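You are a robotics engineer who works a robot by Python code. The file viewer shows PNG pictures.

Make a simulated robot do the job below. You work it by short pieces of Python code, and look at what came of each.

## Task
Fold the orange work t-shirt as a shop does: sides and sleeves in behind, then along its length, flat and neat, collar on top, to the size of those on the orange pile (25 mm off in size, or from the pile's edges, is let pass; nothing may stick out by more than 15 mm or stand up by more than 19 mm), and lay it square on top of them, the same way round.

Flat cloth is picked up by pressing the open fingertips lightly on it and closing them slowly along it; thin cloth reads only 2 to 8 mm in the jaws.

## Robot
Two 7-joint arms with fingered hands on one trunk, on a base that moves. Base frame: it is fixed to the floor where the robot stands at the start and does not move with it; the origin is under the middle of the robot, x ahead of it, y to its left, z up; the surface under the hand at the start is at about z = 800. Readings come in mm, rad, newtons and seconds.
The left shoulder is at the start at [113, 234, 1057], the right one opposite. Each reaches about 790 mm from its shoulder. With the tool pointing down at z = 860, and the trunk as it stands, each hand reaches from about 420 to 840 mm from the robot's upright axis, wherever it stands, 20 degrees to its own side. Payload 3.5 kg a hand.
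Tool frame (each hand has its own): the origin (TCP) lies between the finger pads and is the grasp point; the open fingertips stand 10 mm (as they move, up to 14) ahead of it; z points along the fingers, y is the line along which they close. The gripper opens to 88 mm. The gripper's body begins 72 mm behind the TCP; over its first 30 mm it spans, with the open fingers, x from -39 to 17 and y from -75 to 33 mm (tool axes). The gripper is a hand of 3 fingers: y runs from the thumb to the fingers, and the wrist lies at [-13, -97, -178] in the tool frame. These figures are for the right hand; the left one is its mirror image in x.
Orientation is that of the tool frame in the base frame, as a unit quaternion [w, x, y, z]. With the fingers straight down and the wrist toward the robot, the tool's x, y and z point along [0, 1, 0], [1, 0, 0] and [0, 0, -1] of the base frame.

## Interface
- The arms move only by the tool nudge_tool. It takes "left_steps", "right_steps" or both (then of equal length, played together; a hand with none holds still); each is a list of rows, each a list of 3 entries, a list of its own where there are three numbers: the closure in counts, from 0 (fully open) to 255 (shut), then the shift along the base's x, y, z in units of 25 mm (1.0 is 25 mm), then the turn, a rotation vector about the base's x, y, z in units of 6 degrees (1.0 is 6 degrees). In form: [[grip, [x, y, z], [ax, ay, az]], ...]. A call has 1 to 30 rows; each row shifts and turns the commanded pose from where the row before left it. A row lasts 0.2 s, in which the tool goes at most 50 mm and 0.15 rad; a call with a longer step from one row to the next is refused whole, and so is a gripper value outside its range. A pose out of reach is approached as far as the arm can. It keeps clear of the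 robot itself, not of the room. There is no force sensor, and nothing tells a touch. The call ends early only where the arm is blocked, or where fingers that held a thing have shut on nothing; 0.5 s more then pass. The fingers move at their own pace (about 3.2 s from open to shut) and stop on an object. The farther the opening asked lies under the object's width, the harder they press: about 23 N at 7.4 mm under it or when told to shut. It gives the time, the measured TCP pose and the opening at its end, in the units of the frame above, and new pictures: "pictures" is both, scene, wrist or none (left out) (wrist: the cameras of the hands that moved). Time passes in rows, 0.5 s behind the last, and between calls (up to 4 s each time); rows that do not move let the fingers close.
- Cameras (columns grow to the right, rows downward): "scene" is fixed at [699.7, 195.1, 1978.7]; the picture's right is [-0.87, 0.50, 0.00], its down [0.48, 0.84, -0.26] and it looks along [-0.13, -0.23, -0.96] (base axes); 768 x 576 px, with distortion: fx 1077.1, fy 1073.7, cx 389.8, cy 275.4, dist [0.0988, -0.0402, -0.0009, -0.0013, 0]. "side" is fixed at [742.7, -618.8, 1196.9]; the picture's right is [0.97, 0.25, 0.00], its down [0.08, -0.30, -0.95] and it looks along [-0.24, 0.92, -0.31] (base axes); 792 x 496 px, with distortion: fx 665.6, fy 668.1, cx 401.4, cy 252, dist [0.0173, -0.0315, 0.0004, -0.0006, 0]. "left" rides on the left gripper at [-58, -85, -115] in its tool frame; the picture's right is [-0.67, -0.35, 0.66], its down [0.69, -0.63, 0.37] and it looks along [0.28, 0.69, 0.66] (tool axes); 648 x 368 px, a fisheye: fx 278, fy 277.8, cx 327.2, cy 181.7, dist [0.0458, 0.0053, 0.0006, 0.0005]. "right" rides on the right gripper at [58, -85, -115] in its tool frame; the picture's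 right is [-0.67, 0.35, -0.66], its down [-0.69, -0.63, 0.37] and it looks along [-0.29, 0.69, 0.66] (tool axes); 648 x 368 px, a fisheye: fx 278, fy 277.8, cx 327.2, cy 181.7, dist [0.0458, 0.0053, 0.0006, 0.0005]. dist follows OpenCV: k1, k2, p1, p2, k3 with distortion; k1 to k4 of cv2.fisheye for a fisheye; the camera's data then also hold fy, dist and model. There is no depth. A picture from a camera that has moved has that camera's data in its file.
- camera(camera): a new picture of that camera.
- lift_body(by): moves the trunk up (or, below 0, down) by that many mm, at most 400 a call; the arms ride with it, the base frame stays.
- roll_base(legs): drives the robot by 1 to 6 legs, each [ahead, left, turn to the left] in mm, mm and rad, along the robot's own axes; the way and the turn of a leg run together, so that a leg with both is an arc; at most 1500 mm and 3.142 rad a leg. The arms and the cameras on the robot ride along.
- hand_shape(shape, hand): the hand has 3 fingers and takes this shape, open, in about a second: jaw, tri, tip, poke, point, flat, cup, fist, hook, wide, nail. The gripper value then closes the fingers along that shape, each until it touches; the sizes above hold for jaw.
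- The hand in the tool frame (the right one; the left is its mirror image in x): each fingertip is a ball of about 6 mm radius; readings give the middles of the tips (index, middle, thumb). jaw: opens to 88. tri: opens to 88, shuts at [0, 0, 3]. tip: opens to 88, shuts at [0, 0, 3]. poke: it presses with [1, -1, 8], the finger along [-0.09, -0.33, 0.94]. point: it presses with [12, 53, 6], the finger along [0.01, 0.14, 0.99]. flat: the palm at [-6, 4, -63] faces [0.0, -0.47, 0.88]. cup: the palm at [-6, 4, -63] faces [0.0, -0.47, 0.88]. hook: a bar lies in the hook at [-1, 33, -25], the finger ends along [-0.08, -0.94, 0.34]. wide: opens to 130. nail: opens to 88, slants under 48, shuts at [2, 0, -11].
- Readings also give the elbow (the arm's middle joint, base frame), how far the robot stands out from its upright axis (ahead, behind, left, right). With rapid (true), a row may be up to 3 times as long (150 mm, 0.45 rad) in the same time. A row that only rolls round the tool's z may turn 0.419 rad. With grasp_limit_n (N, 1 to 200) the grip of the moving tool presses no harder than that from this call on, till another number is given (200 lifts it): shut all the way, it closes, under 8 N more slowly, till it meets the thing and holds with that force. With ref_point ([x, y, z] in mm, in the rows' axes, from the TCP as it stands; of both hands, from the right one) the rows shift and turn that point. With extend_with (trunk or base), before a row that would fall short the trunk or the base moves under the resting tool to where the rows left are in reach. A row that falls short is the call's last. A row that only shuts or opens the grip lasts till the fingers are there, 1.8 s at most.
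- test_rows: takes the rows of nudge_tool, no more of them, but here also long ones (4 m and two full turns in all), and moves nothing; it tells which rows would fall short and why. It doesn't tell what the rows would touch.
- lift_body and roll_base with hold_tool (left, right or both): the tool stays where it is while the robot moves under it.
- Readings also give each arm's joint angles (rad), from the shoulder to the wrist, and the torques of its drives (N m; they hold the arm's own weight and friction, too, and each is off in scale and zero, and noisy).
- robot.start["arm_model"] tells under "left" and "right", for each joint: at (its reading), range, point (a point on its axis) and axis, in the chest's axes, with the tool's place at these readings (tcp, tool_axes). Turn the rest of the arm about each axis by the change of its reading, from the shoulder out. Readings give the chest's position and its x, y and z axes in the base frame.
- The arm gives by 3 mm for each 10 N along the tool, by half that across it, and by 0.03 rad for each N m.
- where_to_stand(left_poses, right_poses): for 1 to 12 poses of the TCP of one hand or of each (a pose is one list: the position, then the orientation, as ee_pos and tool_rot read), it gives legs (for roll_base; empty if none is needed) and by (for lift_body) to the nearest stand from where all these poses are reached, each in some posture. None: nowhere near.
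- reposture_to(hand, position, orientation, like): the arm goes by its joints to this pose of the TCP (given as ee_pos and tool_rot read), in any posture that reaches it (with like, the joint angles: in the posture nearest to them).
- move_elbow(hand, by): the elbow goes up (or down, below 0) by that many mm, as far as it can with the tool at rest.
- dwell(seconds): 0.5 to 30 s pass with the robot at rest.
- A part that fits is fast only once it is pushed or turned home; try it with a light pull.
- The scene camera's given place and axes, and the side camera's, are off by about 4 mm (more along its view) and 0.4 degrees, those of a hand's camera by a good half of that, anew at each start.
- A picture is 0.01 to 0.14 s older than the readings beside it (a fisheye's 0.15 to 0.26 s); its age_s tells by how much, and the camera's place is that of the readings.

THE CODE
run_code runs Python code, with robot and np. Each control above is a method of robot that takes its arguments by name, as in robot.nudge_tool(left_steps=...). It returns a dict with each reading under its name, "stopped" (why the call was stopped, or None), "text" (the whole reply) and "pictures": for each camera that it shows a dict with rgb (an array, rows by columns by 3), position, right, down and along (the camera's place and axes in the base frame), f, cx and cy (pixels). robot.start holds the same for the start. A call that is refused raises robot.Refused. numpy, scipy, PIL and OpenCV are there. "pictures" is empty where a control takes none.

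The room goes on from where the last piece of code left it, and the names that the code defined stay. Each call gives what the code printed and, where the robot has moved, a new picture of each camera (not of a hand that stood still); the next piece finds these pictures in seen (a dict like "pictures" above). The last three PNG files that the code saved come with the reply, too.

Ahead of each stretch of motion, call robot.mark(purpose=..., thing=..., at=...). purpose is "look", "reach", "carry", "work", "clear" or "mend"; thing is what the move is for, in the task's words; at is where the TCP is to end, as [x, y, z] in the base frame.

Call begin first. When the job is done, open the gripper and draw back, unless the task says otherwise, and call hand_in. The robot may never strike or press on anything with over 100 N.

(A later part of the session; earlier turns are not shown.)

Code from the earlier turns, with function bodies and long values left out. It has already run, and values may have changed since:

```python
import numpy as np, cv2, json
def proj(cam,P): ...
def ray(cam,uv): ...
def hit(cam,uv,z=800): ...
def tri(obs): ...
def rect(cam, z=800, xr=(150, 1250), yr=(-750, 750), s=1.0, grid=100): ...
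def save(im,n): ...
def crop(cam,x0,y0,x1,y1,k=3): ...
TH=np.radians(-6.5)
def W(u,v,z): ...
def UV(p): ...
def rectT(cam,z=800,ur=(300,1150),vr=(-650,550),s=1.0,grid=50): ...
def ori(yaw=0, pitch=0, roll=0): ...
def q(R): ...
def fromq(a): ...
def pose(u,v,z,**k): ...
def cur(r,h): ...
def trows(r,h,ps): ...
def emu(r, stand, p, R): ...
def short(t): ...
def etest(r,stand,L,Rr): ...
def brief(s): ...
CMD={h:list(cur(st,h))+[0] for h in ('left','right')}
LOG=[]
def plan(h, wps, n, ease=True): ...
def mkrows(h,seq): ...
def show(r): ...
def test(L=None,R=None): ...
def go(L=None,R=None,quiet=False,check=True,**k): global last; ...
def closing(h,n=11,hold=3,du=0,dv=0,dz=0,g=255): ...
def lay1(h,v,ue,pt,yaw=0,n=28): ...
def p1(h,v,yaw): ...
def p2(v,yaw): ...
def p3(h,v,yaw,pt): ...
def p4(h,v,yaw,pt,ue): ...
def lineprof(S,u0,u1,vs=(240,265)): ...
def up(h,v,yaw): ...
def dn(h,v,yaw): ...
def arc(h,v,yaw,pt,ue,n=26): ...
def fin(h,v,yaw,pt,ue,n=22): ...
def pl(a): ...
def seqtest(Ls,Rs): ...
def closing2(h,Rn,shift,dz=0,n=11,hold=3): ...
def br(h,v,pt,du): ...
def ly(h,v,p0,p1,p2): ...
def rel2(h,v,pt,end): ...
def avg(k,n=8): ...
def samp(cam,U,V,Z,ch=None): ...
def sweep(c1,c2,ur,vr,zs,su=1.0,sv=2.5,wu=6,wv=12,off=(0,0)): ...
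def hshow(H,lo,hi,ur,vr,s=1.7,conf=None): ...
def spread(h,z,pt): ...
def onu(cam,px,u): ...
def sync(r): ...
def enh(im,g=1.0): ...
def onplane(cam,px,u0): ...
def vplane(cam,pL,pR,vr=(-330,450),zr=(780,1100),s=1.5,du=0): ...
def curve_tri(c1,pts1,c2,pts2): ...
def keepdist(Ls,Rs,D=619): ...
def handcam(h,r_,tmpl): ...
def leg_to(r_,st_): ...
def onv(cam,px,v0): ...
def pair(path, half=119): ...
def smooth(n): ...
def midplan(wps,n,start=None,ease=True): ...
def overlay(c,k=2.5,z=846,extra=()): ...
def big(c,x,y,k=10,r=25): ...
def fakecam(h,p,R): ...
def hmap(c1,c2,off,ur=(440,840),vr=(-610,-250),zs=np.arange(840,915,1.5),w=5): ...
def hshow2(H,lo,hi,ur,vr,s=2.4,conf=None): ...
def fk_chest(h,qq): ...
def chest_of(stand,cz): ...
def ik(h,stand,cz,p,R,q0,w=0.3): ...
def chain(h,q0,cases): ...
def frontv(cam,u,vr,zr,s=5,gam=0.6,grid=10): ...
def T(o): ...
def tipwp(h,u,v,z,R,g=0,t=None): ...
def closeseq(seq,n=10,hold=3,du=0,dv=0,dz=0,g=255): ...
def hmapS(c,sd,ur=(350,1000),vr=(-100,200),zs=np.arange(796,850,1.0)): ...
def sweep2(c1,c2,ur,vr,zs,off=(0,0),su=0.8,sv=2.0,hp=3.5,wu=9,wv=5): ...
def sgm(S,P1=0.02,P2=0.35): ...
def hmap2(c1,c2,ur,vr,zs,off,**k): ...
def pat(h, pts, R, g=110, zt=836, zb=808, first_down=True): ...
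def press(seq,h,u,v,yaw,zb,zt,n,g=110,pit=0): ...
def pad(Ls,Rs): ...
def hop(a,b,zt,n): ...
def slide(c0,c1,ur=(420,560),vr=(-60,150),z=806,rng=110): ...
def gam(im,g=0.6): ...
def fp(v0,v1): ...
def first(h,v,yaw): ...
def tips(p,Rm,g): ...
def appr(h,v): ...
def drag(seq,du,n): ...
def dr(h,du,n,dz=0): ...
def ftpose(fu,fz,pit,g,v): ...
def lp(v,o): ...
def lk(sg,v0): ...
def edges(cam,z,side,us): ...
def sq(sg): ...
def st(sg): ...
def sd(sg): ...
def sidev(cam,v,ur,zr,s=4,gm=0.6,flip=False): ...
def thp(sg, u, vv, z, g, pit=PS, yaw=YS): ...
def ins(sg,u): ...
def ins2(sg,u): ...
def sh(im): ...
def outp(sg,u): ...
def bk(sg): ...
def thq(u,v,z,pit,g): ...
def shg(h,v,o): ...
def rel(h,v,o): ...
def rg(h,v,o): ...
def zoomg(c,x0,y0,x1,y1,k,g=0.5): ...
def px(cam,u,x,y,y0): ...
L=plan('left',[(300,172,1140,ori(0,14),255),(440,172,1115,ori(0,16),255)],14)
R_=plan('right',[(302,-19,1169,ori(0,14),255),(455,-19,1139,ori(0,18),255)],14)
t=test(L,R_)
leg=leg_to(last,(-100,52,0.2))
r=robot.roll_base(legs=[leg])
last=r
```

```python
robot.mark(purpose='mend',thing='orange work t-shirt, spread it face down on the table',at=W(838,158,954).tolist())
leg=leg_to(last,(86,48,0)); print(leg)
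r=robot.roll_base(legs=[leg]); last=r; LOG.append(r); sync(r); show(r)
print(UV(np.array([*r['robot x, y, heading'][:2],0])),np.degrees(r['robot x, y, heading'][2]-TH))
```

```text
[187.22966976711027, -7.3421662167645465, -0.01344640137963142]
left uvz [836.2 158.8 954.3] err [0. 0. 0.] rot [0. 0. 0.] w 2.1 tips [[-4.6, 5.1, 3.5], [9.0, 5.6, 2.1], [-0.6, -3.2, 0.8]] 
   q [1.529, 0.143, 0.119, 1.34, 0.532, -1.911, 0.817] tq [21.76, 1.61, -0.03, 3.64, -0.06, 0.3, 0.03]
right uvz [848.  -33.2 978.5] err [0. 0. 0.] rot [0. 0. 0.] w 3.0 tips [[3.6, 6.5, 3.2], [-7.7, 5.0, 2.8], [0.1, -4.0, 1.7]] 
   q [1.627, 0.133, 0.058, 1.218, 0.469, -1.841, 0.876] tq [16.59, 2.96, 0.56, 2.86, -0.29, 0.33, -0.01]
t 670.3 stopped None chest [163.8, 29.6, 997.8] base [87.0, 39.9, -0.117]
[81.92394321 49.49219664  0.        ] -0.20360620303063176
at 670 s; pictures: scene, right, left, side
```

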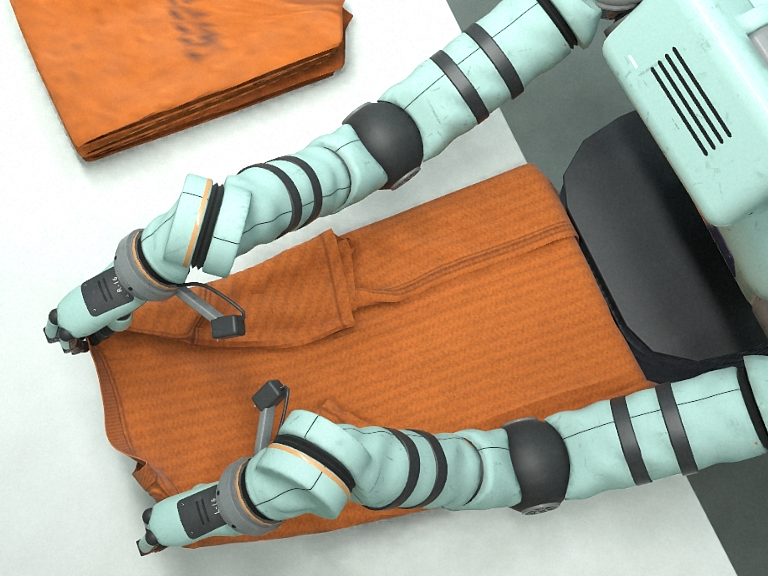

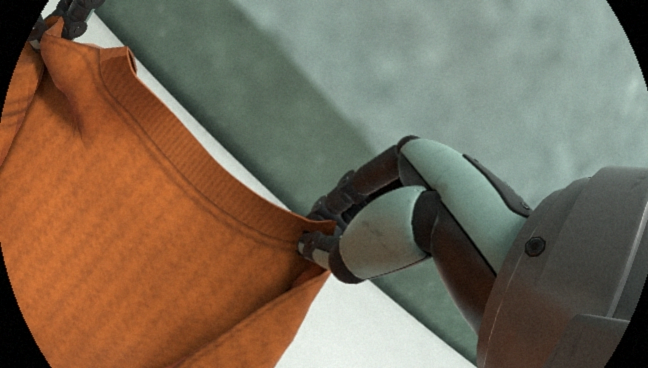

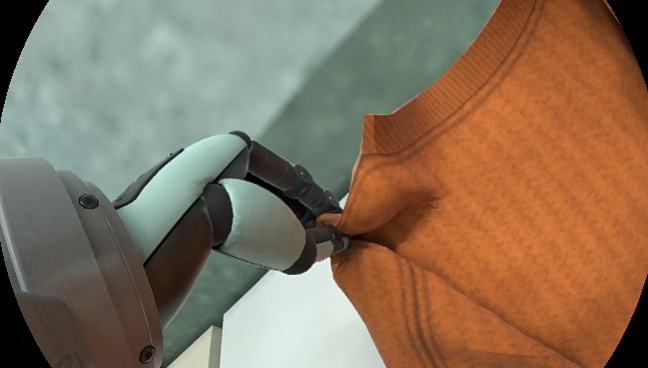

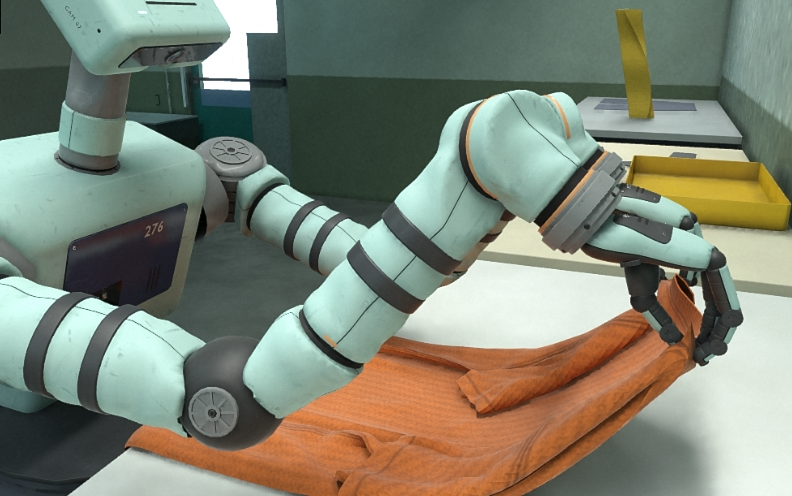

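```python
def ld(h,u,v,sg):
    a=plan(h,[(u-14,v,885,ori(0,17),255),(u,v,822,ori(0,20),255)],9)
    p0=CMD[h]; CMD[h]=list(a[-1])
    b=plan(h,[(*thq(u-4,v,817,22,215),0.2),(*thq(u-2,v,814,25,170),0.42),(*thq(u+24,v,813,30,160),0.78),(*thq(u+26,v,835,32,150),1)],13,ease=False)
    CMD[h]=p0; return a+b
L=ld('left',868,158,1); R_=ld('right',896,-33,-1)
t=test(L,R_); print(brief(t))
if 'every row is in reach' in t:
    robot.mark(purpose='mend',thing='orange work t-shirt, spread it face down on the table',at=W(868,158,822).tolist())
    r=go(L,R_,check=False)
```

```text
every row is in reach | 
left uvz [861.8 157.1 877.3] err [-52.1  -0.9  27.5] rot [ 1.2 13.3 -0.1] w 2.1 tips [[-4.6, 5.1, 3.5], [9.0, 5.6, 2.1], [-0.6, -3.2, 0.8]] 
   q [1.384, 0.232, -0.079, 1.274, 0.482, -1.581, 0.843] tq [22.15, 1.65, 1.2, 4.57, -0.16, 0.15, 0.13]
right uvz [886.3 -33.7 867.7] err [-55.6  -0.7  17.9] rot [ 1.3 14.2 -0.1] w 3.0 tips [[3.6, 6.5, 3.2], [-7.7, 5.0, 2.8], [0.1, -4.0, 1.7]] 
   q [1.499, 0.227, -0.182, 1.035, 0.454, -1.438, 0.873] tq [17.02, 3.09, 1.67, 3.82, -0.32, 0.36, -0.03]
t 673.6 stopped stopped in row 8 (left hand): the arm was blocked; the commanded pose is now the measured one chest [162.6, 29.6, 1000.2] base [86.8, 40.1, -0.117]
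clock: 673.6
left_ee_pos: [874.0, 58.5, 877.3]
left_tool_rot: [0.123, 0.736, 0.657, 0.106]
left_width: 2.1
left_shape: jaw
left_fingertips: [[-4.6, 5.1, 3.5], [9.0, 5.6, 2.1], [-0.6, -3.2, 0.8]]
left_joint angles: [1.384, 0.232, -0.079, 1.274, 0.482, -1.581, 0.843]
left_joint torques: [22.15, 1.65, 1.2, 4.57, -0.16, 0.15, 0.13]
left_elbow: [514.0, 213.0, 865.0]
right_ee_pos: [876.8, -133.8, 867.7]
right_tool_rot: [0.117, 0.737, 0.658, 0.101]
right_width: 3.0
right_shape: jaw
right_fingertips: [[3.6, 6.5, 3.2], [-7.7, 5.0, 2.8], [0.1, -4.0, 1.7]]
right_joint angles: [1.499, 0.227, -0.182, 1.035, 0.454, -1.438, 0.873]
right_joint torques: [17.02, 3.09, 1.67, 3.82, -0.32, 0.36, -0.03]
right_elbow: [476.0, -215.0, 896.0]
left joints allow a turn about the tool's z of: [1.396, -1.222]
right joints allow a turn about the tool's z of: [0.873, -1.047]
trunk travel left (down, up): [-93.0, 362.0]
robot x, y, heading: [86.8, 40.1, -0.117]
stands out: [840.0, 260.0, 300.0, 300.0]
chest position: [162.6, 29.6, 1000.2]
chest axes: [[0.9337, -0.1081, -0.3412], [0.1151, 0.9934, 0.0002], [0.3389, -0.0395, 0.94]]
stopped in row 8 (left hand): the arm was blocked; the commanded pose is now the measured one
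at 674 s; pictures: scene, right, left, side
```

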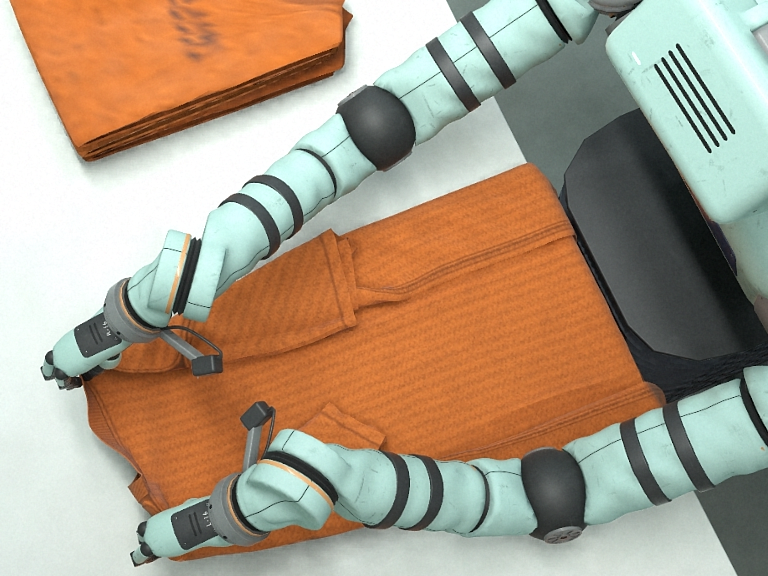

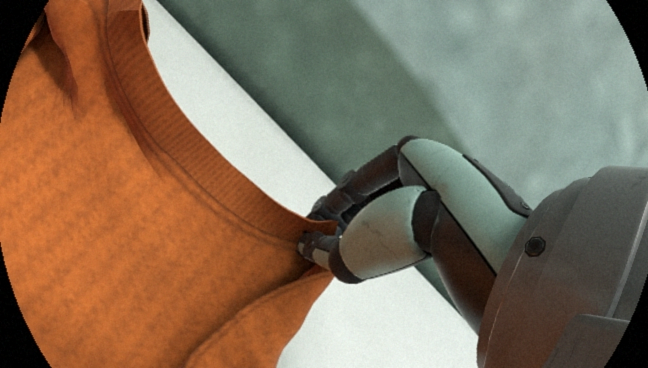

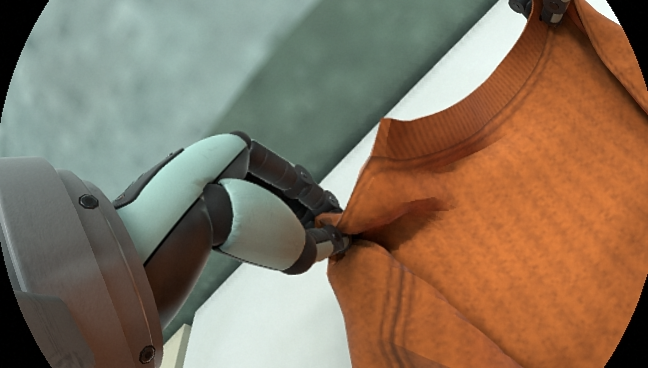

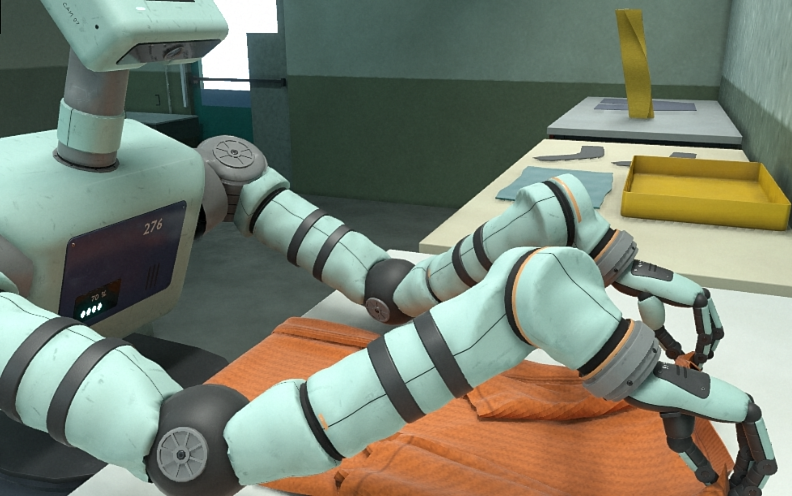

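```python
sync(last); CMD['left'][2]=255; CMD['right'][2]=255
robot.mark(purpose='mend',thing='raise the elbows clear of the table',at=CMD['left'][0].tolist())
r=robot.move_elbow(hand='left',by=140); last=r; LOG.append(r)
r=robot.move_elbow(hand='right',by=110); last=r; LOG.append(r); sync(r); show(r)
print(UV(np.array(r['left_elbow'])),UV(np.array(r['right_elbow'])))
```

```text
left uvz [862.3 157.4 876.9] err [0. 0. 0.] rot [0. 0. 0.] w 2.1 tips [[-5.2, 7.7, 2.6], [9.0, 5.6, 2.1], [-0.6, -3.2, 0.8]] 
   q [1.778, 0.792, -1.204, 1.292, 1.075, -1.23, 1.442] tq [23.04, 2.35, 4.12, 0.12, -0.35, 0.04, 0.05]
right uvz [886.8 -33.5 866.4] err [0. 0. 0.] rot [0. 0. 0.] w 3.0 tips [[3.6, 6.5, 3.2], [-7.7, 5.0, 2.8], [0.1, -4.0, 1.7]] 
   q [1.84, 0.639, -1.274, 1.052, 1.091, -1.141, 1.368] tq [17.51, 4.45, 5.03, -0.95, -0.39, -0.01, 0.04]
t 677.2 stopped None chest [162.9, 29.9, 1000.1] base [86.8, 40.0, -0.117]
[ 504.95728036  373.56411097 1006.        ] [ 514.48487557 -231.24513576 1009.        ]
at 677 s; pictures: scene, side
```

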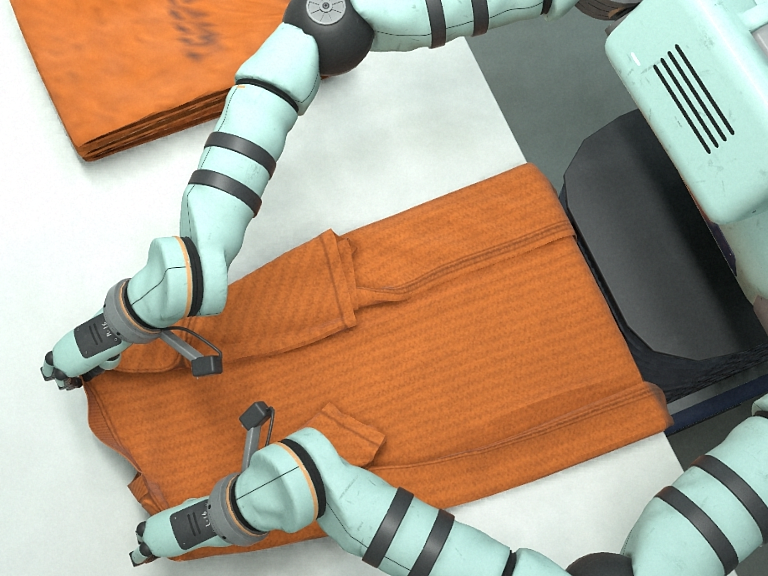

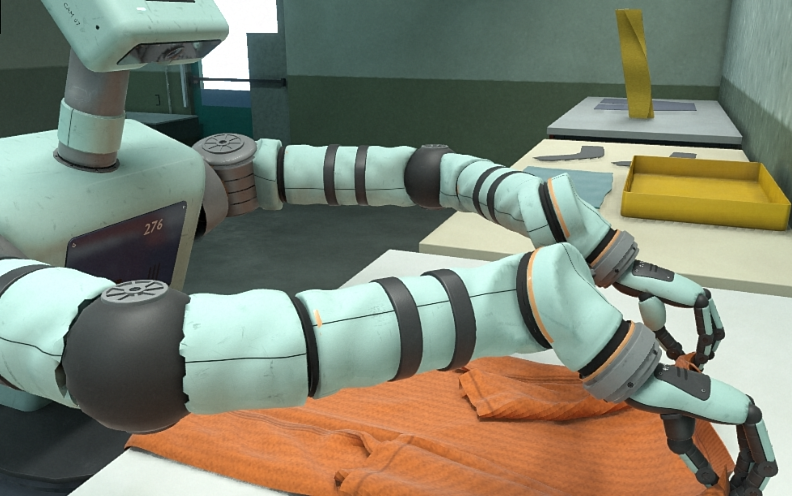

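```python
def stand_now():
    b=last['robot x, y, heading']; p=UV(np.array([b[0],b[1],0])); return (p[0],p[1],np.degrees(b[2]-TH)),last['chest position'][2]
def elb(L=None,R=None):
    st_,cz=stand_now(); out={}
    for h,S_ in (('left',L),('right',R)):
        if not S_: continue
        x=np.array(last[h+'_joint angles']); zs_=[]
        for a in S_:
            x,e,el=ik(h,st_,cz,a[0],a[1],x); zs_.append(el)
        zs_=np.array(zs_); i=zs_[:,2].argmin(); out[h]=(zs_[i].round(0).tolist(),zs_[-1].round(0).tolist(),x.round(2).tolist())
    return out
def run(L,R,purpose,thing,minel=885,**k):
    t=test(L,R)
    if 'every row is in reach' not in t: print('NOT RUN',brief(t)); return None
    e=elb(L,R)
    for h,(lo,en,x) in e.items():
        if lo[2]<minel and lo[0]>270: print('NOT RUN, elbow low',e); return None
    robot.mark(purpose=purpose,thing=thing,at=(L or R)[-1][0].tolist())
    r=go(L,R,check=False,**k); print('elbows',UV(np.array(r['left_elbow'])).round(0),UV(np.array(r['right_elbow'])).round(0),'pred',[v_[1] for v_ in e.values()])
    if r['stopped']: sync(r)
    return r
def ld(h,u,v):
    a=plan(h,[(u,v,822,ori(0,20),255)],5)
    p0=CMD[h]; CMD[h]=list(a[-1])
    b=plan(h,[(*thq(u-4,v,817,22,215),0.2),(*thq(u-2,v,814,25,170),0.42),(*thq(u+24,v,813,30,160),0.78),(*thq(u+26,v,835,32,150),1)],13,ease=False)
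    CMD[h]=p0; return a+b
r=run(ld('left',871,158),ld('right',896,-33),'mend','orange work t-shirt, spread it face down on the table')
```

```text
left uvz [917.  158.4 850.4] err [0.1 0.4 0.6] rot [0.1 0.  0. ] w 35.0 tips [[-4.5, 23.8, 3.2], [9.0, 24.4, 4.2], [0.1, -23.7, 2.5]] 
   q [1.707, 0.682, -1.237, 1.094, 0.625, -0.951, 1.541] tq [23.06, 2.88, 3.61, 0.78, -0.28, 0.03, 0.03]
right uvz [942.6 -32.4 849.8] err [0.7 0.6 0. ] rot [0.3 0.1 0.2] w 34.3 tips [[4.9, 24.6, 3.9], [-8.6, 23.7, 3.3], [-0.2, -24.0, 3.2]] 
   q [1.796, 0.51, -1.325, 0.794, 0.67, -0.803, 1.468] tq [17.62, 4.26, 3.82, -1.27, -0.38, 0.07, 0.01]
t 682.3 stopped None chest [163.7, 29.7, 999.0] base [86.8, 40.0, -0.117]
elbows [511. 349. 973.] [ 518. -198.  981.] pred [[517.0, 350.0, 971.0], [523.0, -197.0, 979.0]]
at 682 s; pictures: scene, right, left, side
```

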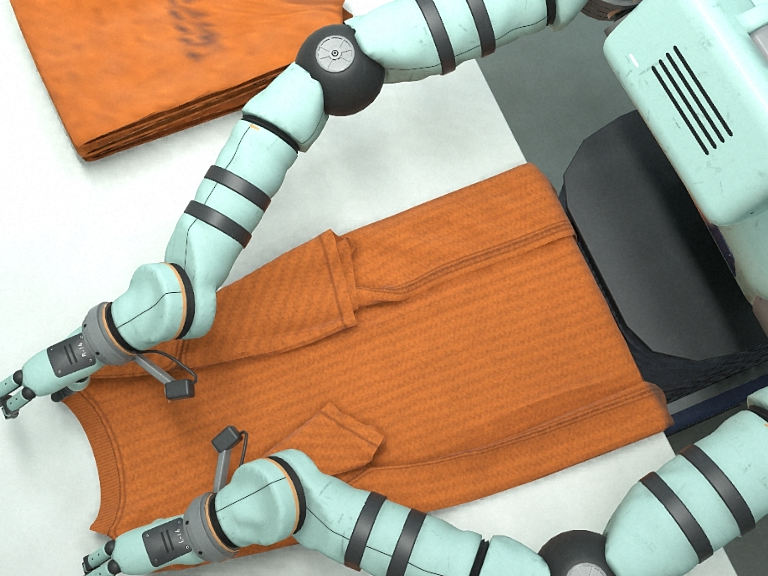

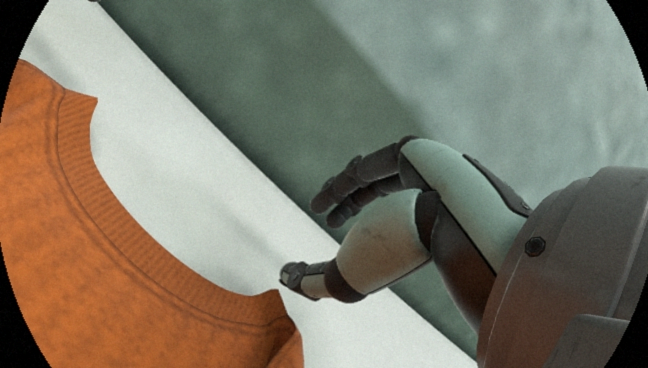

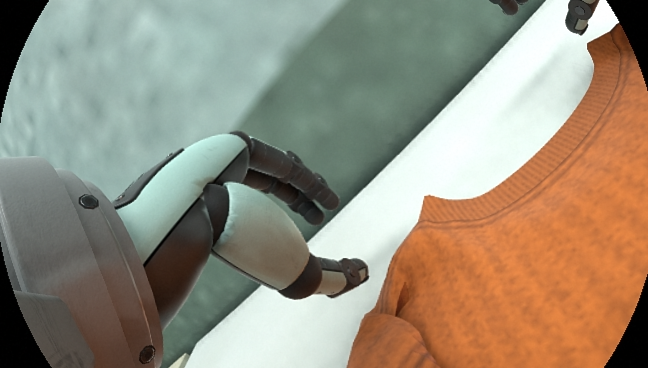

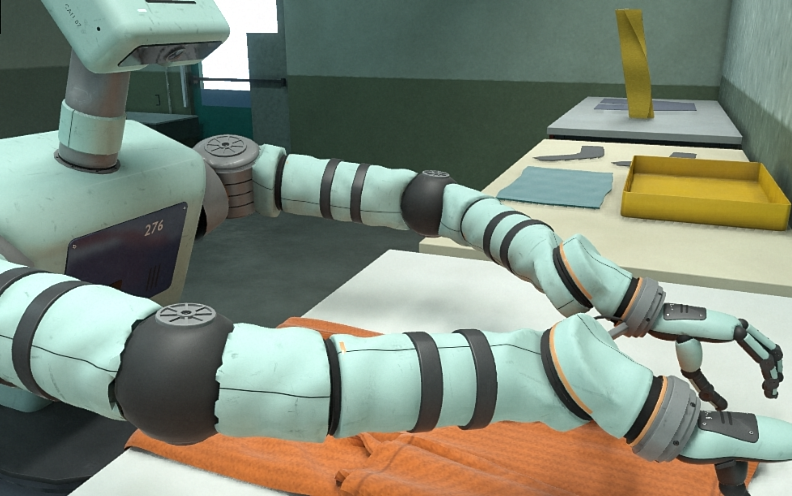

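```python
from PIL import Image
cs=robot.camera(camera='scene')['pictures']['scene']; cd=robot.camera(camera='side')['pictures']['side']
Image.fromarray(cs['rgb']).resize((1152,864),Image.LANCZOS).save('a.png')
Image.fromarray(cd['rgb']).resize((1188,744),Image.LANCZOS).save('b.png')
cl=robot.camera(camera='left')['pictures']['left']; cr=robot.camera(camera='right')['pictures']['right']
Image.fromarray(np.vstack([cl['rgb'],cr['rgb']])).resize((972,1104),Image.LANCZOS).save('c.png')
print(CMD)
```

```text
{'left': [array([928.88413203,  53.18923914, 849.78821919]), Rotation.from_matrix(array([[ 1.13203214e-01,  8.42596721e-01,  5.26512867e-01],
                            [ 9.93571856e-01, -9.60017699e-02, -5.99885637e-02],
                            [ 1.11022302e-16,  5.29919264e-01, -8.48048096e-01]])), np.float64(150.0)], 'right': [array([ 932.1016146 , -139.41306564,  849.78821919]), Rotation.from_matrix(array([[ 1.13203214e-01,  8.42596721e-01,  5.26512867e-01],
                            [ 9.93571856e-01, -9.60017699e-02, -5.99885637e-02],
                            [ 1.11022302e-16,  5.29919264e-01, -8.48048096e-01]])), np.float64(150.0)]}
at 682 s; pictures: a.png, b.png, c.png
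```

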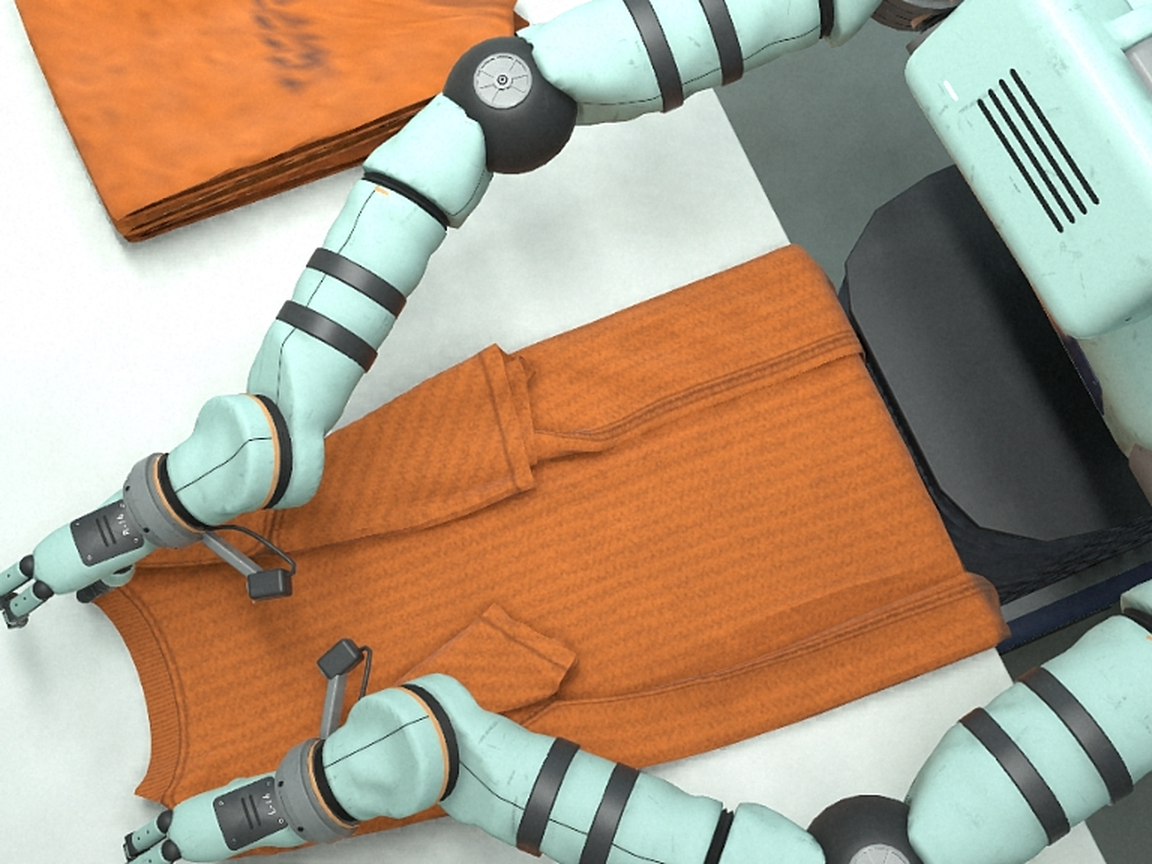

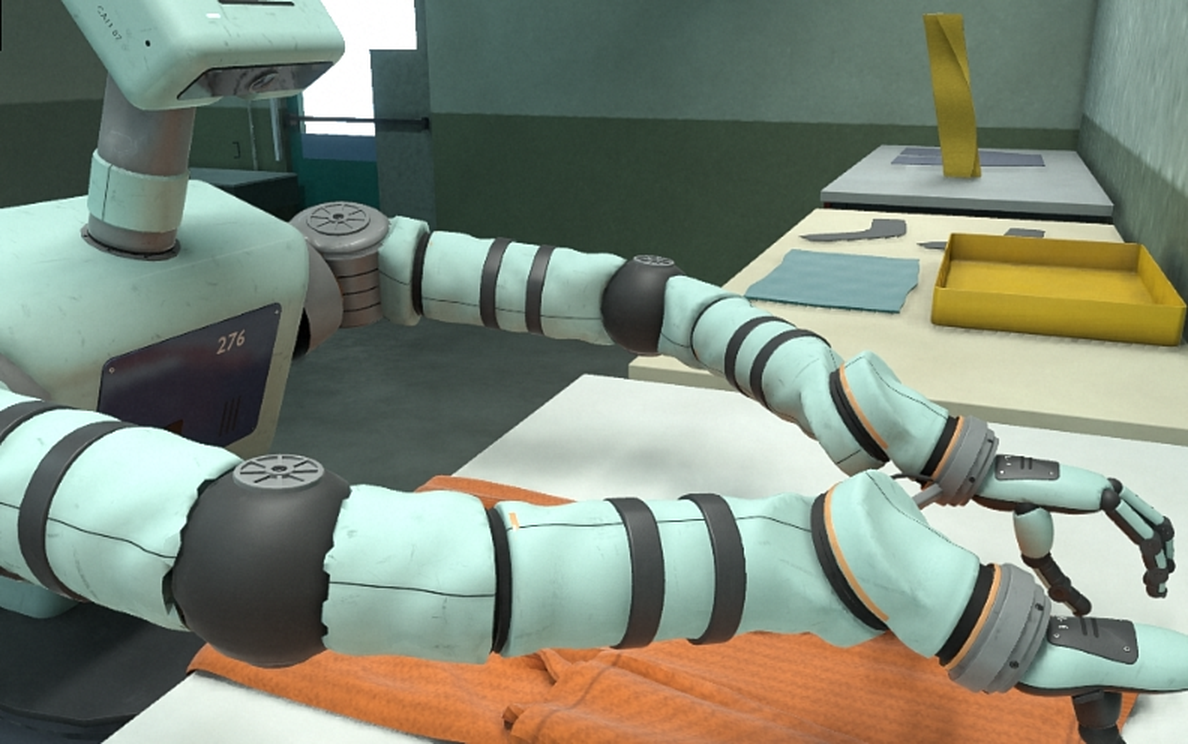

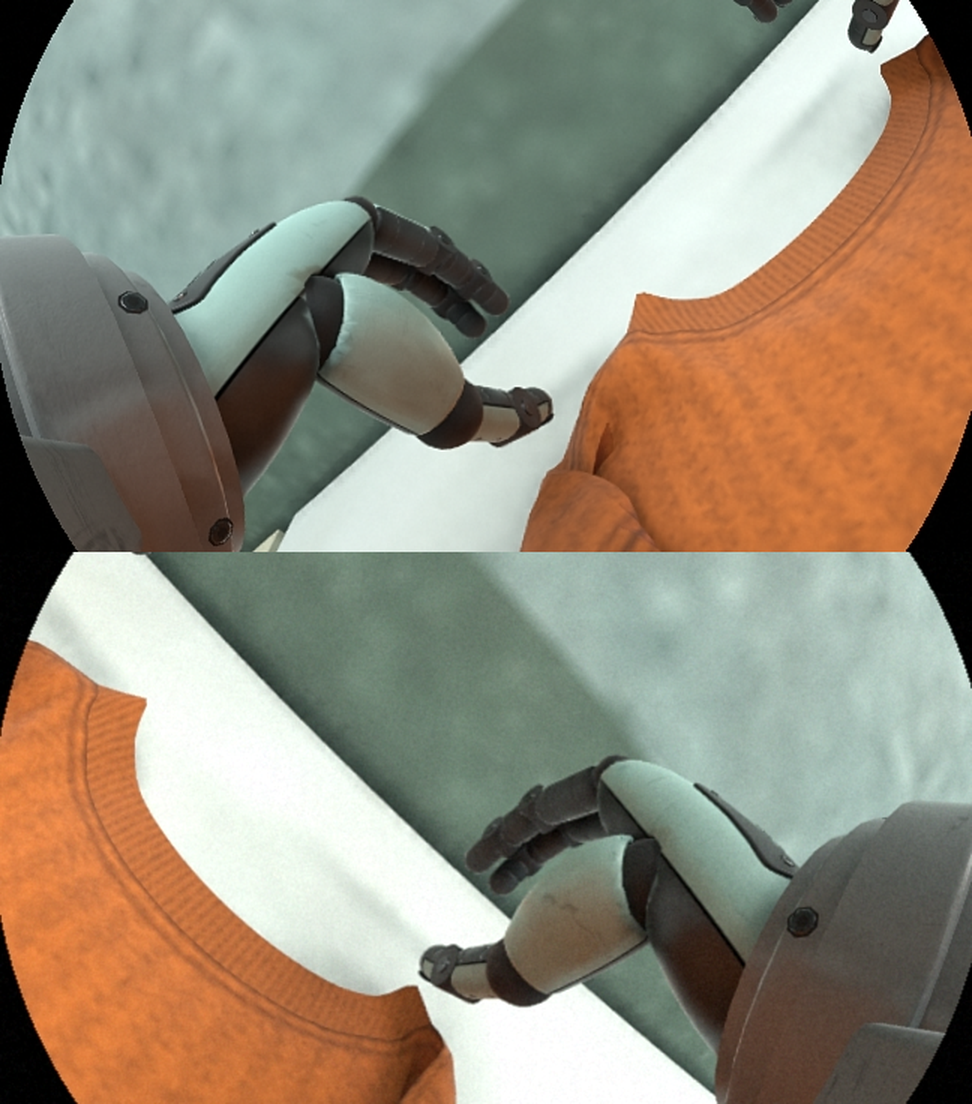

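```python
cs=avg('scene',6); cd=avg('side',6)
save(rectT(cs,805,(280,1000),(-300,380),1.5,50),'a.png')
```

```text
at 682 s; pictures: a.png
```

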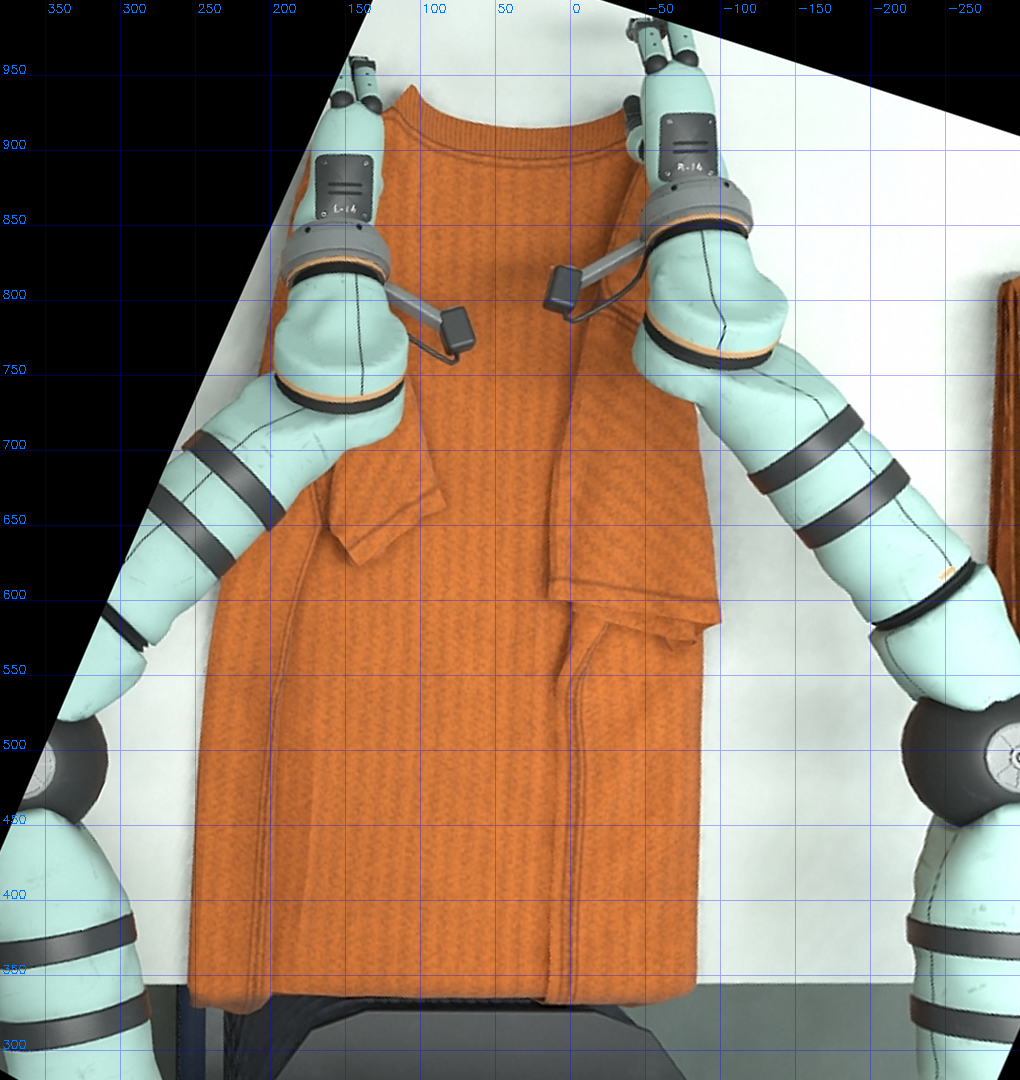

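```python
print(stand_now(), last['left_joint angles'], last['right_joint angles'])
L=plan('left',[(850,215,925,ori(-5,20),120),(660,370,975,ori(-25,0),60)],14)
R=plan('right',[(870,-60,945,ori(3,20),120),(640,-150,1090,ori(15,0),60)],14)
print(brief(test(L,R))); print(elb(L,R))
```

```text
((np.float64(81.71390852201151), np.float64(49.568913182117804), np.float64(-0.20360620303063176)), 999.0) [1.707, 0.682, -1.237, 1.094, 0.625, -0.951, 1.541] [1.796, 0.51, -1.325, 0.794, 0.67, -0.803, 1.468]
every row is in reach | 
{'left': ([516.0, 359.0, 976.0], [331.0, 553.0, 1084.0], [1.76, 1.7, -1.07, 1.81, 2.17, -1.35, 0.54]), 'right': ([524.0, -208.0, 984.0], [396.0, -393.0, 1139.0], [2.23, 1.39, -1.15, 1.77, 2.24, -1.81, 1.25])}
at 682 s; pictures: scene, side
```

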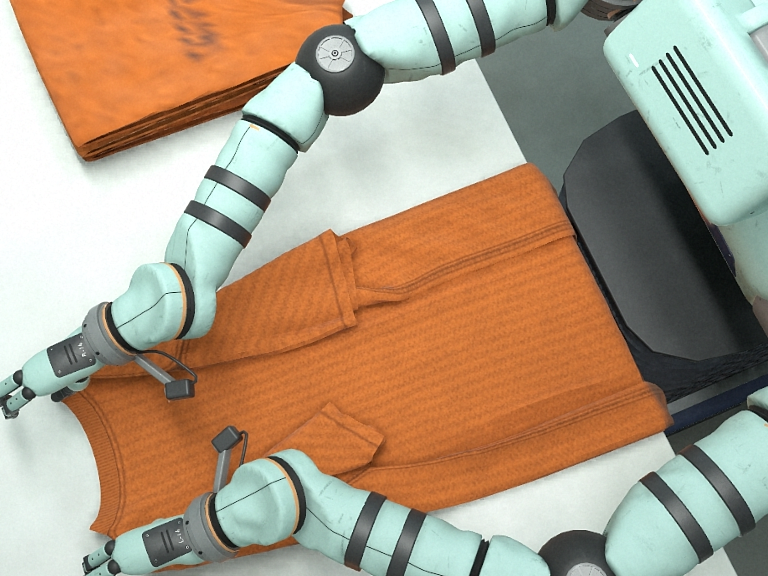

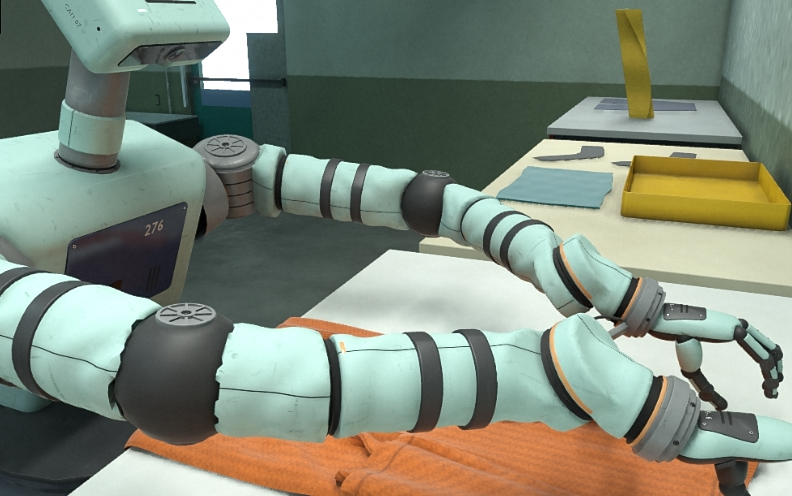

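```python
r=run(L,R,'look','orange work t-shirt, its side flaps and sleeves')
cs=avg('scene',6); cd=avg('side',6)
save(rectT(cs,805,(280,1000),(-300,380),1.5,50),'a.png')
save(cv2.resize(gam(cd['rgb'],0.7) if False else cd['rgb'],None,fx=1.6,fy=1.6,interpolation=cv2.INTER_CUBIC),'b.png')
```

```text
left uvz [660.4 370.8 975.6] err [0.4 0.8 0.6] rot [-0.1 -0.5  0.1] w 66.9 tips [[-4.8, 38.6, 4.4], [8.3, 39.4, 4.1], [-0.1, -40.0, 1.7]] 
   q [1.756, 1.696, -1.052, 1.796, 2.166, -1.351, 0.536] tq [12.34, 2.0, 3.55, -1.18, -0.02, 0.21, 0.02]
right uvz [ 640.  -149.3 1089.8] err [ 0.   0.7 -0.2] rot [ 0.5  0.  -0.1] w 68.3 tips [[5.2, 39.0, 4.3], [-10.0, 38.5, 4.3], [-1.0, -39.7, 3.7]] 
   q [2.238, 1.384, -1.15, 1.758, 2.244, -1.805, 1.255] tq [11.5, 0.31, 4.74, -3.22, -0.24, 0.05, 0.05]
t 685.7 stopped None chest [162.2, 30.1, 999.4] base [86.9, 40.0, -0.117]
elbows [ 325.  552. 1084.] [ 391. -393. 1140.] pred [[331.0, 553.0, 1084.0], [396.0, -393.0, 1139.0]]
at 686 s; pictures: scene, right, left, side, a.png, b.png
```

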